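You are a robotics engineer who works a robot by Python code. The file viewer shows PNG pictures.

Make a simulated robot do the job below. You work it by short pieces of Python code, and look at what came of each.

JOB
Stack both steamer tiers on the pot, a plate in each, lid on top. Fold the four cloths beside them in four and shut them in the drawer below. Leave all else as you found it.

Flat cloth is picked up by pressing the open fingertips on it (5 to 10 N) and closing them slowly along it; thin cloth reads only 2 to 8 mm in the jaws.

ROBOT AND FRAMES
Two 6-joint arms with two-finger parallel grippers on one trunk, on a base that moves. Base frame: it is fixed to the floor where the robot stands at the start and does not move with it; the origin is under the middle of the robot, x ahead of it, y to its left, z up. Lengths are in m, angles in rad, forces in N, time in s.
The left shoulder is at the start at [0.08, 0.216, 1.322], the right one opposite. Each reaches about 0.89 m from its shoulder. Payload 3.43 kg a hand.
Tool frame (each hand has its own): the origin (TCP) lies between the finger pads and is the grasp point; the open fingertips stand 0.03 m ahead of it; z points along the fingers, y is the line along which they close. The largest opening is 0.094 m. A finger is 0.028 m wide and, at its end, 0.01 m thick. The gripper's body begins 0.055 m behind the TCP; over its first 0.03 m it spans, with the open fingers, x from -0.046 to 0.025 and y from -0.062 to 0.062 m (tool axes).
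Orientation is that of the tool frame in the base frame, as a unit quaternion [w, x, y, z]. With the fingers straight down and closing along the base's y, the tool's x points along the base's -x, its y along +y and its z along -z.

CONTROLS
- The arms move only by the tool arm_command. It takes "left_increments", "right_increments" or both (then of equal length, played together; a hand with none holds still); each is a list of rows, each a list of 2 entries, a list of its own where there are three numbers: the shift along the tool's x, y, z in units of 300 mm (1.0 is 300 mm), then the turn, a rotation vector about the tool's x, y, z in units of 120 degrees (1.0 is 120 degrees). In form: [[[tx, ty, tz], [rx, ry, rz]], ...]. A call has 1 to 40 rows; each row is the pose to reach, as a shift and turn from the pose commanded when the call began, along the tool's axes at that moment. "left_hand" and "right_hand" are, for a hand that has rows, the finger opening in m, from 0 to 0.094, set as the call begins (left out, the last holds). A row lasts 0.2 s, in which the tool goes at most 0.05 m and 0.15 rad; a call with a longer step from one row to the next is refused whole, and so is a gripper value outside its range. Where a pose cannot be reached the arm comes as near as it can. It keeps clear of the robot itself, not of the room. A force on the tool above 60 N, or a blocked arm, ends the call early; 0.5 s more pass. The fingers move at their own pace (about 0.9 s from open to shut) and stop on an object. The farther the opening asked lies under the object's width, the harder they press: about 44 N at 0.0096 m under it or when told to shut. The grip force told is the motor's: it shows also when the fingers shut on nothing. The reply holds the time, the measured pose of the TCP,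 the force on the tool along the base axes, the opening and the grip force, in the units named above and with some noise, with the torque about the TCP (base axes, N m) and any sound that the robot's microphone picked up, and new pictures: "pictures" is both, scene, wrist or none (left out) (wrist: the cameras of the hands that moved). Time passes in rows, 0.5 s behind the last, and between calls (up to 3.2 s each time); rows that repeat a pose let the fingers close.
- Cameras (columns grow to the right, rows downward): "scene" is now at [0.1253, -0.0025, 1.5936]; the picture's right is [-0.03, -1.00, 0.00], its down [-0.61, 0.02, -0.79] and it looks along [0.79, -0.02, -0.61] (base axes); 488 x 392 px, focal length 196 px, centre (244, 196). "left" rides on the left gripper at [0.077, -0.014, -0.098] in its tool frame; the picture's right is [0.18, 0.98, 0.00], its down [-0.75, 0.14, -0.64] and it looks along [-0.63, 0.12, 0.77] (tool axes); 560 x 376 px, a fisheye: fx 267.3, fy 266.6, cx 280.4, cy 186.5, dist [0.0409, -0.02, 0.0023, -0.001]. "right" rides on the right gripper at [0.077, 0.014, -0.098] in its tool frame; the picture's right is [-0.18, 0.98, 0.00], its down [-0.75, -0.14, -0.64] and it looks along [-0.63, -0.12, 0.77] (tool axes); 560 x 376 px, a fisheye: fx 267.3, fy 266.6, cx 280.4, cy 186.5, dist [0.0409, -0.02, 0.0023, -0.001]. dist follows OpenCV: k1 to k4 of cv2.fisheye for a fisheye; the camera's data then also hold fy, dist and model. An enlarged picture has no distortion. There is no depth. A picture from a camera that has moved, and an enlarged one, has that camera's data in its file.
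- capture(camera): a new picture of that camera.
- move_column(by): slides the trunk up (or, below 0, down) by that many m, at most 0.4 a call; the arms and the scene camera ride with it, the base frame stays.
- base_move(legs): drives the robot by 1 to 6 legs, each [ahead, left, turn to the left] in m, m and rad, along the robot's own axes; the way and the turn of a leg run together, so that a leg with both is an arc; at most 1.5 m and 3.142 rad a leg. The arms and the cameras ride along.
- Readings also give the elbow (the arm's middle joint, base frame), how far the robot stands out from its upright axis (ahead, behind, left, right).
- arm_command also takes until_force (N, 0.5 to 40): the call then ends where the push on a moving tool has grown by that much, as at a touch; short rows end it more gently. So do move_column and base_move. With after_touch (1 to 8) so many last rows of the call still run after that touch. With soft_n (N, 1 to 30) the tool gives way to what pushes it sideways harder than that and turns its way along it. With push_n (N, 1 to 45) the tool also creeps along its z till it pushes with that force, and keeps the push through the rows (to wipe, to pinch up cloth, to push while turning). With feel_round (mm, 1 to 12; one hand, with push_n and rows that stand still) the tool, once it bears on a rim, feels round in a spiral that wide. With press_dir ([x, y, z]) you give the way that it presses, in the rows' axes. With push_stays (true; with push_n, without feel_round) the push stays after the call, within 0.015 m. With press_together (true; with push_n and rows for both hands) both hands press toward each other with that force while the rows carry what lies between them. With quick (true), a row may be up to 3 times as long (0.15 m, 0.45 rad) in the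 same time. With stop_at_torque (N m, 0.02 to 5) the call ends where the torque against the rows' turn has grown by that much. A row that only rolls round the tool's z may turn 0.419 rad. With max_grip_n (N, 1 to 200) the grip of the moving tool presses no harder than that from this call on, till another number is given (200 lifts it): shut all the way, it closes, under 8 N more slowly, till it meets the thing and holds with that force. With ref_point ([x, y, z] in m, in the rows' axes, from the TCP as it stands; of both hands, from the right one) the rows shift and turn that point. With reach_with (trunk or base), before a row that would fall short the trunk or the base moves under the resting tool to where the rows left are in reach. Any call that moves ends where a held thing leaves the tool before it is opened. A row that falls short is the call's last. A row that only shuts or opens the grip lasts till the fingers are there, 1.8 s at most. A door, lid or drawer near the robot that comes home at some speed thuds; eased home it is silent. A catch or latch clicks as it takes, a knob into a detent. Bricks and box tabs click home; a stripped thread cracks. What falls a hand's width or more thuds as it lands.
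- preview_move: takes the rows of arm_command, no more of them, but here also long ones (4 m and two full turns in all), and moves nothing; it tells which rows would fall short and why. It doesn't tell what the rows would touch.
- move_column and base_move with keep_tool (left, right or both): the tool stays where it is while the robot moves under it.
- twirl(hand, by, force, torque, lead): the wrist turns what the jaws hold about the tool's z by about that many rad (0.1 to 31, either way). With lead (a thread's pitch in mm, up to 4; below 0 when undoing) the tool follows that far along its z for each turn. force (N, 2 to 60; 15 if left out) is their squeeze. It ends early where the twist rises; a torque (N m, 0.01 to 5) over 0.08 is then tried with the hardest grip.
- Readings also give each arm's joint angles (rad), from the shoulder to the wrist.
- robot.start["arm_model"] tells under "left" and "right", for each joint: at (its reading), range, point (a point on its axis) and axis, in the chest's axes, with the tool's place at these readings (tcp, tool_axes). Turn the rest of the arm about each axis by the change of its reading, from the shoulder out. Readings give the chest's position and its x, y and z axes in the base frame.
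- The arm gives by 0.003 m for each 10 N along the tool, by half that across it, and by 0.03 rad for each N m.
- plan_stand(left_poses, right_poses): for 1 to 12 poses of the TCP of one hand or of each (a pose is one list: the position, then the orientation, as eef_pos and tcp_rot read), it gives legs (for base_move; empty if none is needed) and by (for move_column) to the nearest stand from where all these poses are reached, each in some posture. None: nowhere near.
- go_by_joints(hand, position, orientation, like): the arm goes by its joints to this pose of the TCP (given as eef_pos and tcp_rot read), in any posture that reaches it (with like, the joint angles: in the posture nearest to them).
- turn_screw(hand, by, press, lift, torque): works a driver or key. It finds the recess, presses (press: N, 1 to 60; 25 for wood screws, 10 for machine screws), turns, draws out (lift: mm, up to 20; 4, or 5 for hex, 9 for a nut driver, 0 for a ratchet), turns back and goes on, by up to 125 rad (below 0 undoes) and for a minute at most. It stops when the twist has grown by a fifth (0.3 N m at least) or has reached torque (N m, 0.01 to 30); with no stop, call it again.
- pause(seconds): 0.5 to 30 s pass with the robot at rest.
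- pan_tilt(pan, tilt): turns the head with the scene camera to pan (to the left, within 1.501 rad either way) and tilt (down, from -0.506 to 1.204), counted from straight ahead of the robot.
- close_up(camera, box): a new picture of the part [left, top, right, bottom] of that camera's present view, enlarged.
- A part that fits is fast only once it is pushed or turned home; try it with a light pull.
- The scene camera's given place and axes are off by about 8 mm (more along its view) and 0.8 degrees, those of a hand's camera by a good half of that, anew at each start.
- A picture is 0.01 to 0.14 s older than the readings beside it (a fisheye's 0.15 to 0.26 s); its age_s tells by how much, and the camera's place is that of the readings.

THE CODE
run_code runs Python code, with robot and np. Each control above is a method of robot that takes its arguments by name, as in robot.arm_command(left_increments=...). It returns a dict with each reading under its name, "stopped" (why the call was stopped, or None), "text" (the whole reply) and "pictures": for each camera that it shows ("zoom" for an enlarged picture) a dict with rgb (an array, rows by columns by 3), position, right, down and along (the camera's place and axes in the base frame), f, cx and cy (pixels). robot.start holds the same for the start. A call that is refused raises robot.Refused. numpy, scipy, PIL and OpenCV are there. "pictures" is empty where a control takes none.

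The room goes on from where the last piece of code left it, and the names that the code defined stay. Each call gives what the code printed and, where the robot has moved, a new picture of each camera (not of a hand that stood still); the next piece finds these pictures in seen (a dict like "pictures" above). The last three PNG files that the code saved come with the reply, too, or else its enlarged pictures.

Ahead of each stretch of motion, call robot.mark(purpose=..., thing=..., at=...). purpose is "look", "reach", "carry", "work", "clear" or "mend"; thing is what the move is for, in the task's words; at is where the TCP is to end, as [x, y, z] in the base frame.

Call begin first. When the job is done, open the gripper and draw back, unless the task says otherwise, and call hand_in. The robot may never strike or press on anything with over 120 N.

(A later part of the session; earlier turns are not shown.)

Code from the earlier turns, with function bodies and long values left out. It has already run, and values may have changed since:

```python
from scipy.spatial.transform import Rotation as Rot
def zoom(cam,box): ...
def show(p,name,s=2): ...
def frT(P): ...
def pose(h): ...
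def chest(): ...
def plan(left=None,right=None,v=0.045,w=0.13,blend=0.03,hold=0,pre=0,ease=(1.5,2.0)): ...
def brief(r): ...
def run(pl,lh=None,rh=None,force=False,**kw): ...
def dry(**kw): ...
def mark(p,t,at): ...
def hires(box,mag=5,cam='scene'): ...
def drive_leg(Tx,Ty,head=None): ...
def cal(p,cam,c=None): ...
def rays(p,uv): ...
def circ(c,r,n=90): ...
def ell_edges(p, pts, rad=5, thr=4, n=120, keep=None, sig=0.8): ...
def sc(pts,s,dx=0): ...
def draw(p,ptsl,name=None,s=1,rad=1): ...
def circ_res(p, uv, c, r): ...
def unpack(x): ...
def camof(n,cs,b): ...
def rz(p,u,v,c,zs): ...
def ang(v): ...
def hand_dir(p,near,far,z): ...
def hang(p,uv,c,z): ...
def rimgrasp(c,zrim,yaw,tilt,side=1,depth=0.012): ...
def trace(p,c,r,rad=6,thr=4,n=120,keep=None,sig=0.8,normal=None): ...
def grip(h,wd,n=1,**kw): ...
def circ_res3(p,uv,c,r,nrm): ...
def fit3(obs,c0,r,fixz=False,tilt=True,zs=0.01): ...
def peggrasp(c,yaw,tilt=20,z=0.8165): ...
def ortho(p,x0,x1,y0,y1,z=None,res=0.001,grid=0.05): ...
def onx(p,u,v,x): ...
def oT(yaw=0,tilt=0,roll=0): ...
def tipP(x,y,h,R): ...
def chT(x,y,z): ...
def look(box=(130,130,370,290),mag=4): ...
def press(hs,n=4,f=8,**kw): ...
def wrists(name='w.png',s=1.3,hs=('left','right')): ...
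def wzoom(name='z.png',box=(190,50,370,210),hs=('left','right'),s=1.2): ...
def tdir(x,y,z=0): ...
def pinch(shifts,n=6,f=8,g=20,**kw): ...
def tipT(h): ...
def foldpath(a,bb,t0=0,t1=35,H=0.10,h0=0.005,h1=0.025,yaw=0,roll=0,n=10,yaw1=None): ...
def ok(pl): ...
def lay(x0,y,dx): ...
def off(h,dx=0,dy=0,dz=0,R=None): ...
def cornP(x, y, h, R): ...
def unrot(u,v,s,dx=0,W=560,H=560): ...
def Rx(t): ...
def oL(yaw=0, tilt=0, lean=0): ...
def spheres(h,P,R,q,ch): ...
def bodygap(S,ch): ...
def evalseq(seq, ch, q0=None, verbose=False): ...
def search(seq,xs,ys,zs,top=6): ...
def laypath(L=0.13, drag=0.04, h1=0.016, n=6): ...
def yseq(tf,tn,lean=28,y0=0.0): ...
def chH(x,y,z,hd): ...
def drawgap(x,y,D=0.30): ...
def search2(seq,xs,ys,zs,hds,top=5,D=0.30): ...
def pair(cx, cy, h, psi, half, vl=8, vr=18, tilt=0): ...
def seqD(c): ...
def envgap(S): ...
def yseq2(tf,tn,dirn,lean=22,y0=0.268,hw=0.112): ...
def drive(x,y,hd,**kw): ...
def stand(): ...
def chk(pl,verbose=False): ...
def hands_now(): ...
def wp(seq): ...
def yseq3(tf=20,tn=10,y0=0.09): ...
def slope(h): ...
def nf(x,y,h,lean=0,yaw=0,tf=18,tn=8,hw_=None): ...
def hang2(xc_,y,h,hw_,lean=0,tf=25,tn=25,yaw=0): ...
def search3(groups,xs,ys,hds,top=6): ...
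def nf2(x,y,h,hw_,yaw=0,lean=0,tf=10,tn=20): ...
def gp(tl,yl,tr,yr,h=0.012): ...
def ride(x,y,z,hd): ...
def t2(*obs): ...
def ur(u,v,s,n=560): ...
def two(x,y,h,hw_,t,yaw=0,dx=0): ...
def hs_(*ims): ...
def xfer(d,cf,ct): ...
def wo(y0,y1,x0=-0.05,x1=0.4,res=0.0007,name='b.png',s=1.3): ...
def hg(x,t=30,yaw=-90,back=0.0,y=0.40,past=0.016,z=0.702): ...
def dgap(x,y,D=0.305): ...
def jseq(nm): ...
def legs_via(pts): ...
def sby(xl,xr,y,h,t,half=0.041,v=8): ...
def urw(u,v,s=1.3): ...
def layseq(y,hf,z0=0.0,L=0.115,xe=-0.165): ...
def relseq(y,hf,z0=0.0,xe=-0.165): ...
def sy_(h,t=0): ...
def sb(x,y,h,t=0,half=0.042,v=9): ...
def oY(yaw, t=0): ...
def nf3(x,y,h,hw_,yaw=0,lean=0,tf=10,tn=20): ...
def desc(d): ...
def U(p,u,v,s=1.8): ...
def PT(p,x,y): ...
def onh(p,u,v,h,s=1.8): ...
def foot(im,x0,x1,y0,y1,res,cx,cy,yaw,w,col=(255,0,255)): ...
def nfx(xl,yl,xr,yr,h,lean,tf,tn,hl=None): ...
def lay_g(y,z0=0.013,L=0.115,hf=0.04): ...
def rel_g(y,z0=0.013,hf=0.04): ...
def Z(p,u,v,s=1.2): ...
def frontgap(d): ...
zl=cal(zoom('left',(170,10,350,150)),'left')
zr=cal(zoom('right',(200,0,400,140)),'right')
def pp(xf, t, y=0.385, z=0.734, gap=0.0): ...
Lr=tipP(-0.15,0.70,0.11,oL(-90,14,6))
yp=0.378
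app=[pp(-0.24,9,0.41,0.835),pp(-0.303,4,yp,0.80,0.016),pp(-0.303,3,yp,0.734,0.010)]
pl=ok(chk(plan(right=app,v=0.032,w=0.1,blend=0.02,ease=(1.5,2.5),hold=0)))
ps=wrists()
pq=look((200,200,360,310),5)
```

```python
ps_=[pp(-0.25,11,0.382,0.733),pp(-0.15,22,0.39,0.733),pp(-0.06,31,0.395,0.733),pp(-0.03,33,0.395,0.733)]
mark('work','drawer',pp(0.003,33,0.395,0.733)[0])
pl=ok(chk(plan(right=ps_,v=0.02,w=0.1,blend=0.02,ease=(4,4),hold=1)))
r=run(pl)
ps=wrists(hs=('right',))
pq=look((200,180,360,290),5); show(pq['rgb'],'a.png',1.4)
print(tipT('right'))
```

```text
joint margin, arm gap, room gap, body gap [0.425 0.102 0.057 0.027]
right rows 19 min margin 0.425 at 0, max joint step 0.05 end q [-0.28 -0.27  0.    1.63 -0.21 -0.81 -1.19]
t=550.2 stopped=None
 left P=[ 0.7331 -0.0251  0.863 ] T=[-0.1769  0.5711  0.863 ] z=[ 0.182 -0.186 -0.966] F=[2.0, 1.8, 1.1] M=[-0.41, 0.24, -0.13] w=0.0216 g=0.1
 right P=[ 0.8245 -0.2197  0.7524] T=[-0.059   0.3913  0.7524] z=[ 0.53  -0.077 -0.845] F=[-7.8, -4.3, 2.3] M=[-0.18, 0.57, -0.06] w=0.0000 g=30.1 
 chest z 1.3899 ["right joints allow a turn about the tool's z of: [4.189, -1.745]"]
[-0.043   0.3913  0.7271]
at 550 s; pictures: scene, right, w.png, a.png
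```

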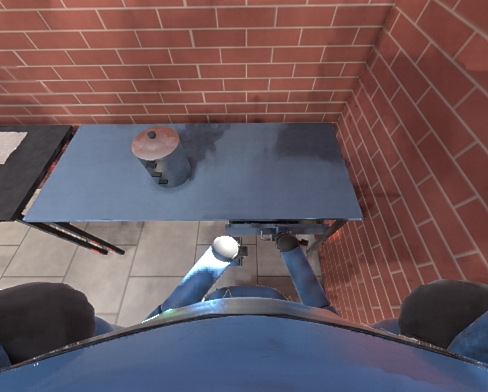

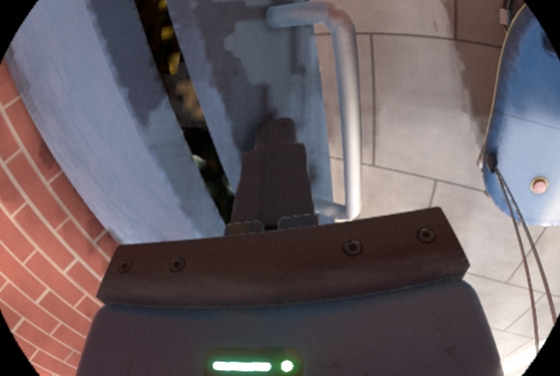

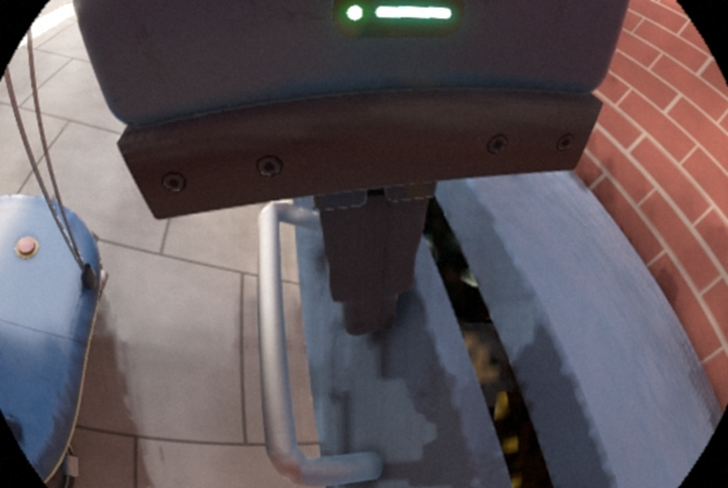

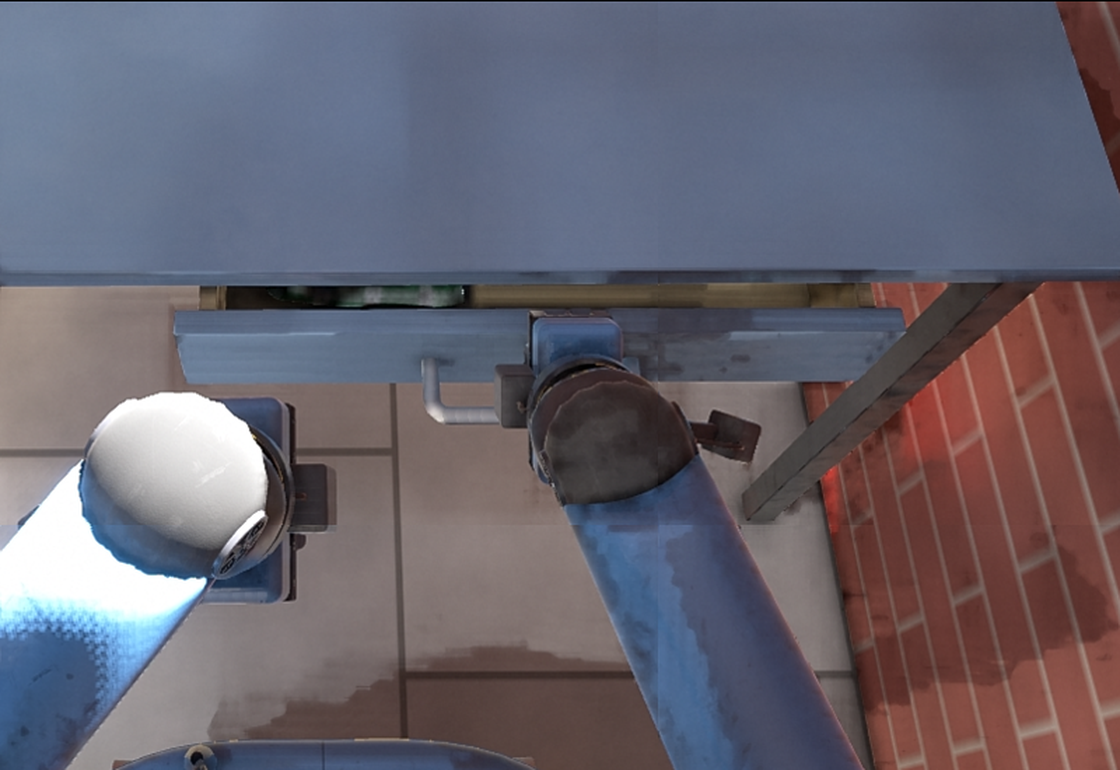

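```python
P0=pp(-0.03,33,0.395,0.733); P1=pp(0.02,36,0.393,0.732)
rows=[(P0[0]+(P1[0]-P0[0])*s,(Rot.from_matrix(P0[1])*Rot.from_rotvec(s*(Rot.from_matrix(P0[1]).inv()*Rot.from_matrix(P1[1])).as_rotvec())).as_matrix()) for s in np.linspace(1/14,1,14)]
r=run({'right':rows},until_force=12)
print(r['text'][-400:] if r['stopped'] else '')
ps=wrists(hs=('right',))
pq=look((200,180,360,290),5); show(pq['rgb'],'a.png',1.4)
print(tipT('right'))
```

```text
right rows 14 min margin 0.890 at 0, max joint step 0.02 end q [-0.23 -0.16  0.    1.5  -0.21 -0.74 -1.23]
t=553.4 stopped=stopped in row 13 (right hand): the force on the tool changed by as much as was asked; the commanded pose now lies on the row's line, as far along as the tool got
 left P=[ 0.7339 -0.0243  0.8628] T=[-0.1762  0.572   0.8628] z=[ 0.182 -0.186 -0.966] F=[1.4, 1.4, 1.6] M=[-0.16, 0.13, -0.05] w=0.0216 g=0.2
 right P=[ 0.8642 -0.2224  0.751 ] T=[-0.0193  0.3942  0.751 ] z=[ 0.564 -0.082 -0.822] F=[-2.3, 2.3, 0.9] M=[-0.08, 0.3, -0.21] w=0.0000 g=31.1 
 chest z 1.3899 ["right joints allow a turn about the tool's z of: [4.189, -1.745]", 'heard: thud', "stopped in row 13 (right hand): the force on the tool changed by as much as was asked; the commanded pose now lies on the row's line, as far along as the tool got"]
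: [0.4325, -0.011, -0.139]
stands out: [0.48, 0.38, 0.35, 0.32]
chest position: [0.4308, -0.0094, 1.3899]
chest axes: [[0.9905, -0.1373, 0.0006], [0.1373, 0.9905, -0.0002], [-0.0006, 0.0002, 1.0]]
head pan, tilt: [0.0, 1.051]
heard: thud
stopped in row 13 (right hand): the force on the tool changed by as much as was asked; the commanded pose now lies on the row's line, as far along as the tool got
[-0.0023  0.3942  0.7263]
at 553 s; pictures: scene, right, w.png, a.png
```

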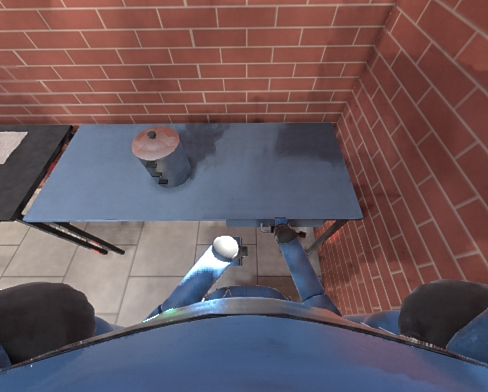

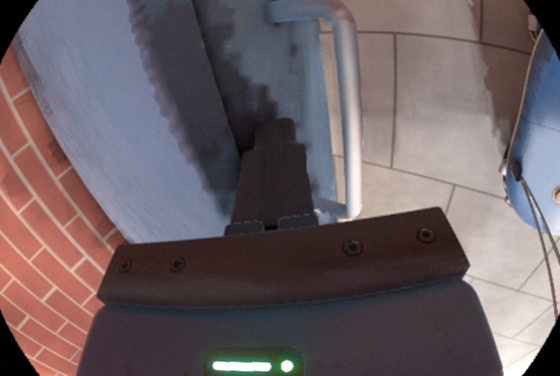

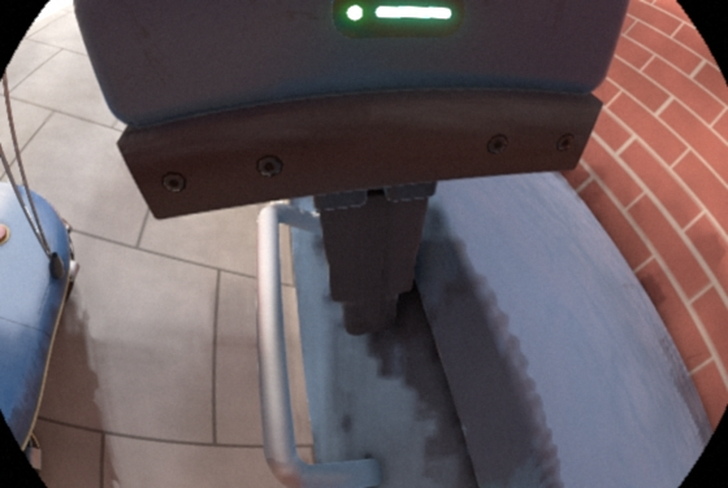

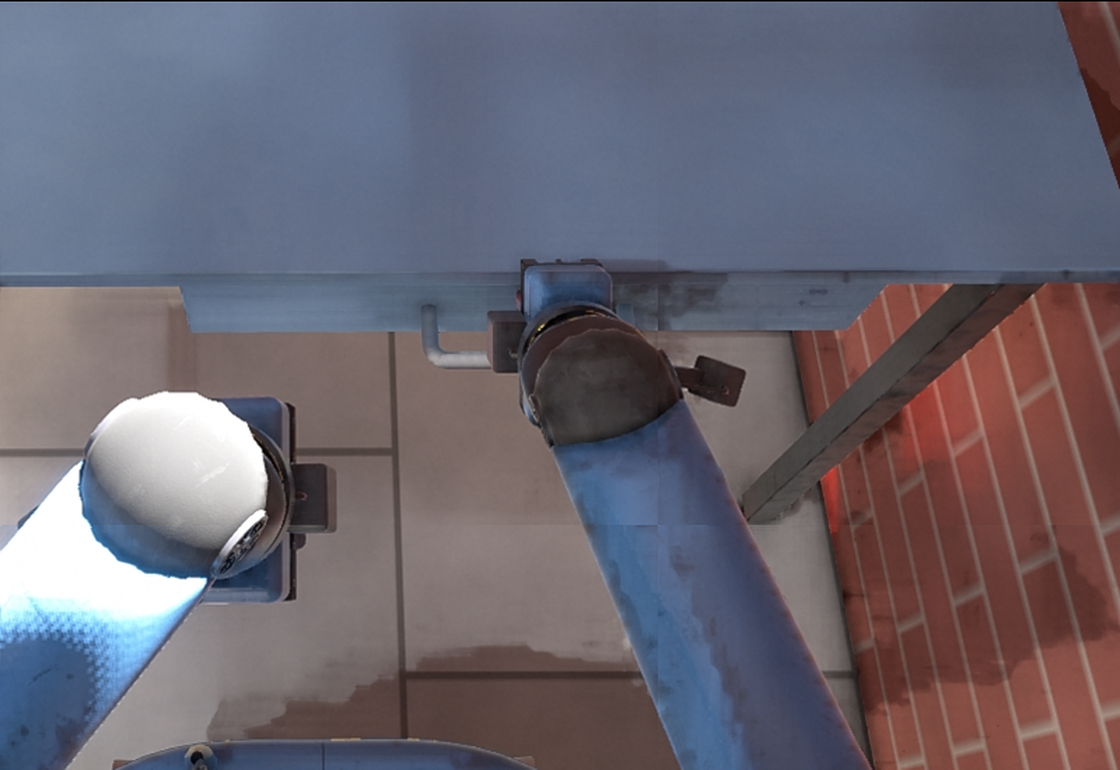

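```python
P,R=pose('right')
b1=(P-0.04*R[:,2]+tdir(-0.012,0,0),R); b2=tipP(-0.17,0.36,0.057,oL(90,14,0))
mark('clear','drawer',b2[0])
r=run(ok(chk(plan(right=[b1],v=0.025,ease=(1.5,0.5)))))
r=run(ok(chk(plan(right=[b2],v=0.035,ease=(0.5,2.5)))),rh=0.04)
pq=look((200,180,360,290),5); show(ortho(pq,-0.10,0.05,0.10,0.70,z=0.702,res=0.0005,grid=0.02),'a.png',1.1)
z=zoom('scene',(118,115,208,200)); show(z,'b.png',1.8)
ps=wrists()
```

```text
joint margin, arm gap, room gap, body gap [0.468 0.1   0.042 0.027]
right rows 3 min margin 0.823 at 2, max joint step 0.09 end q [-0.28 -0.31  0.    1.74 -0.21 -0.86 -1.2 ]
t=554.5 stopped=None
 left P=[ 0.7339 -0.0247  0.8626] T=[-0.1762  0.5717  0.8626] z=[ 0.181 -0.187 -0.966] F=[0.5, 2.0, 2.7] M=[-0.33, 0.12, -0.06] w=0.0216 g=0.1
 right P=[ 0.8309 -0.218   0.7837] T=[-0.0529  0.3939  0.7837] z=[ 0.568 -0.082 -0.819] F=[3.8, 0.2, 0.3] M=[0.04, 0.66, -0.12] w=0.0000 g=29.8 
 chest z 1.3899 ["right joints allow a turn about the tool's z of: [4.189, -1.745]"]
joint margin, arm gap, room gap, body gap [0.341 0.102 0.101 0.028]
right rows 6 min margin 0.341 at 5, max joint step 0.14 end q [-0.18 -0.51  0.    2.22 -0.04 -1.47 -1.39]
t=556.0 stopped=None
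 left P=[ 0.734  -0.0247  0.8626] T=[-0.1761  0.5717  0.8626] z=[ 0.181 -0.187 -0.966] F=[0.6, 1.6, 1.6] M=[-0.22, 0.14, -0.02] w=0.0216 g=0.1
 right P=[ 0.703  -0.2338  0.8631] T=[-0.1773  0.3603  0.8631] z=[ 0.243 -0.031 -0.97 ] F=[1.6, 0.9, -2.7] M=[0.05, 0.18, -0.05] w=0.0400 g=0.0 
 chest z 1.3899 ["right joints allow a turn about the tool's z of: [4.363, -1.571]"]
at 556 s; pictures: scene, right, a.png, b.png, w.png
```

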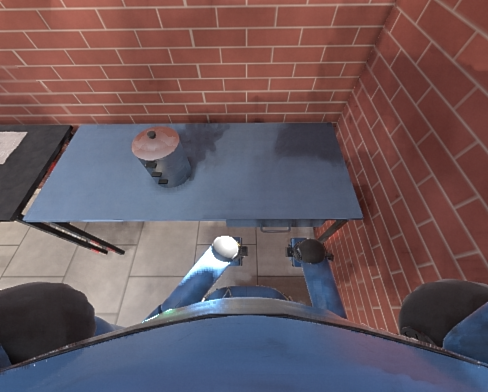

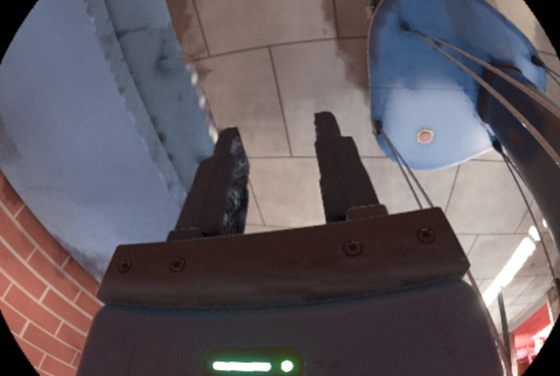

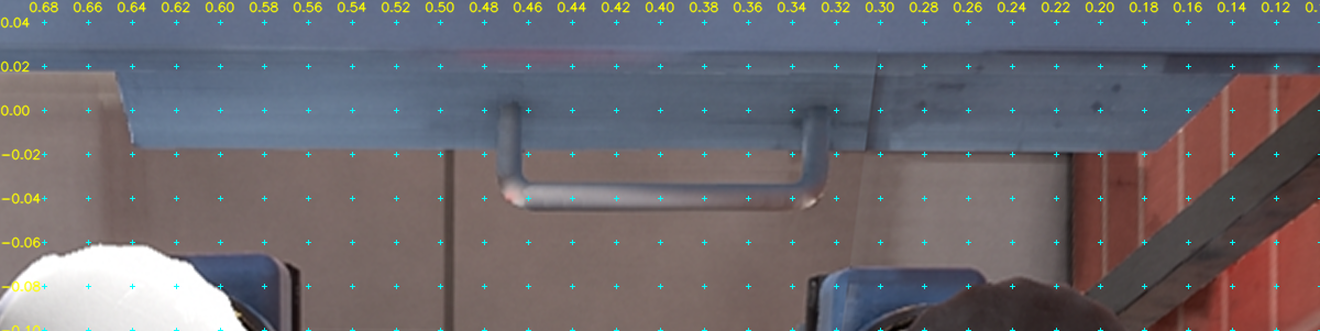

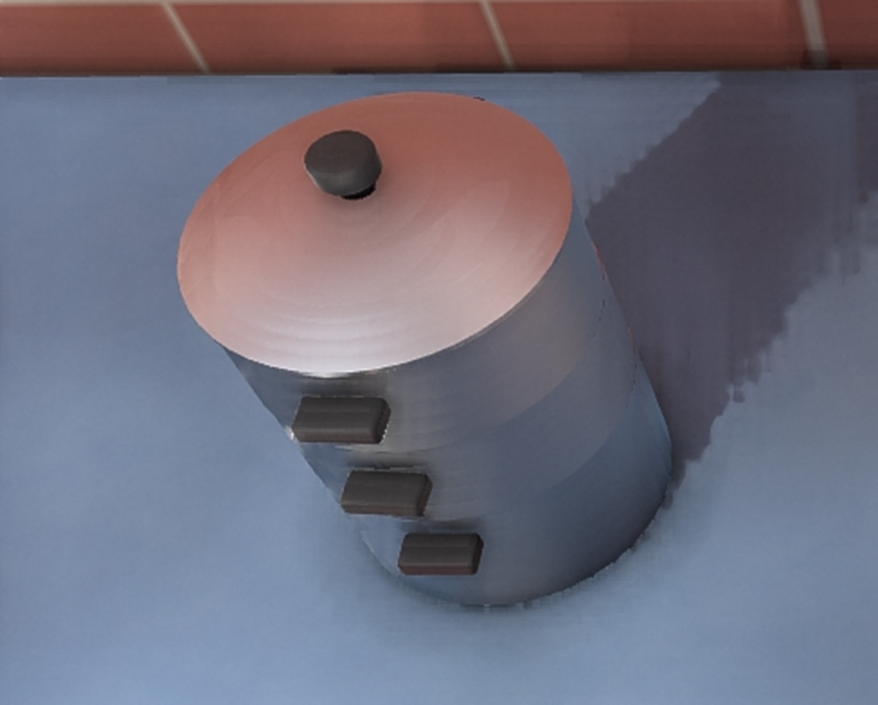

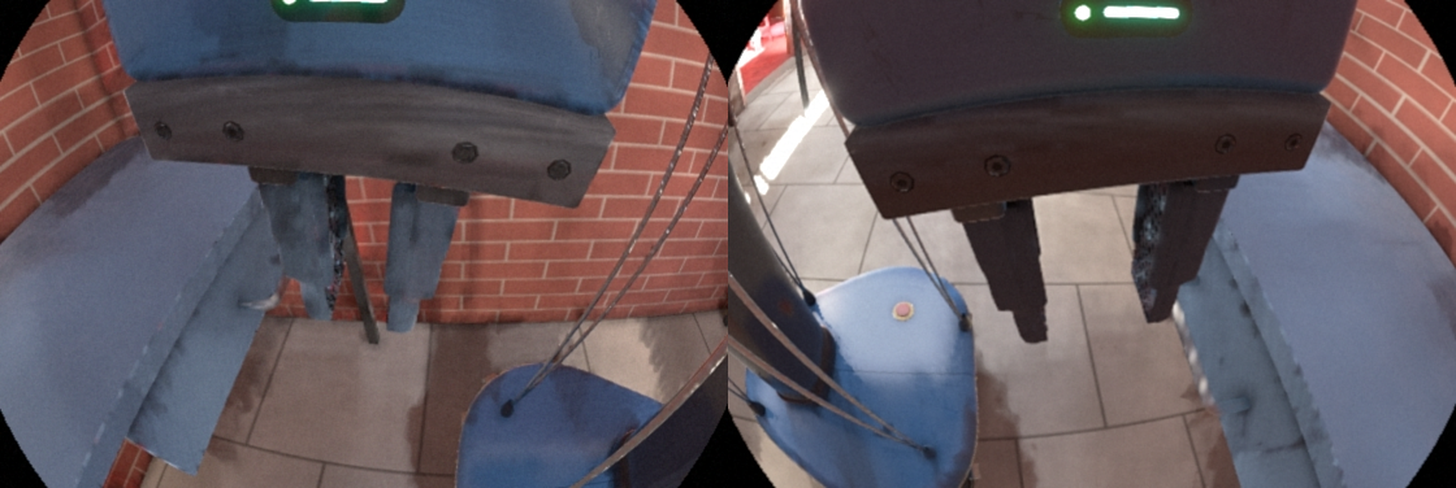

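Request:
hand_in()

```text
Handed in.
```

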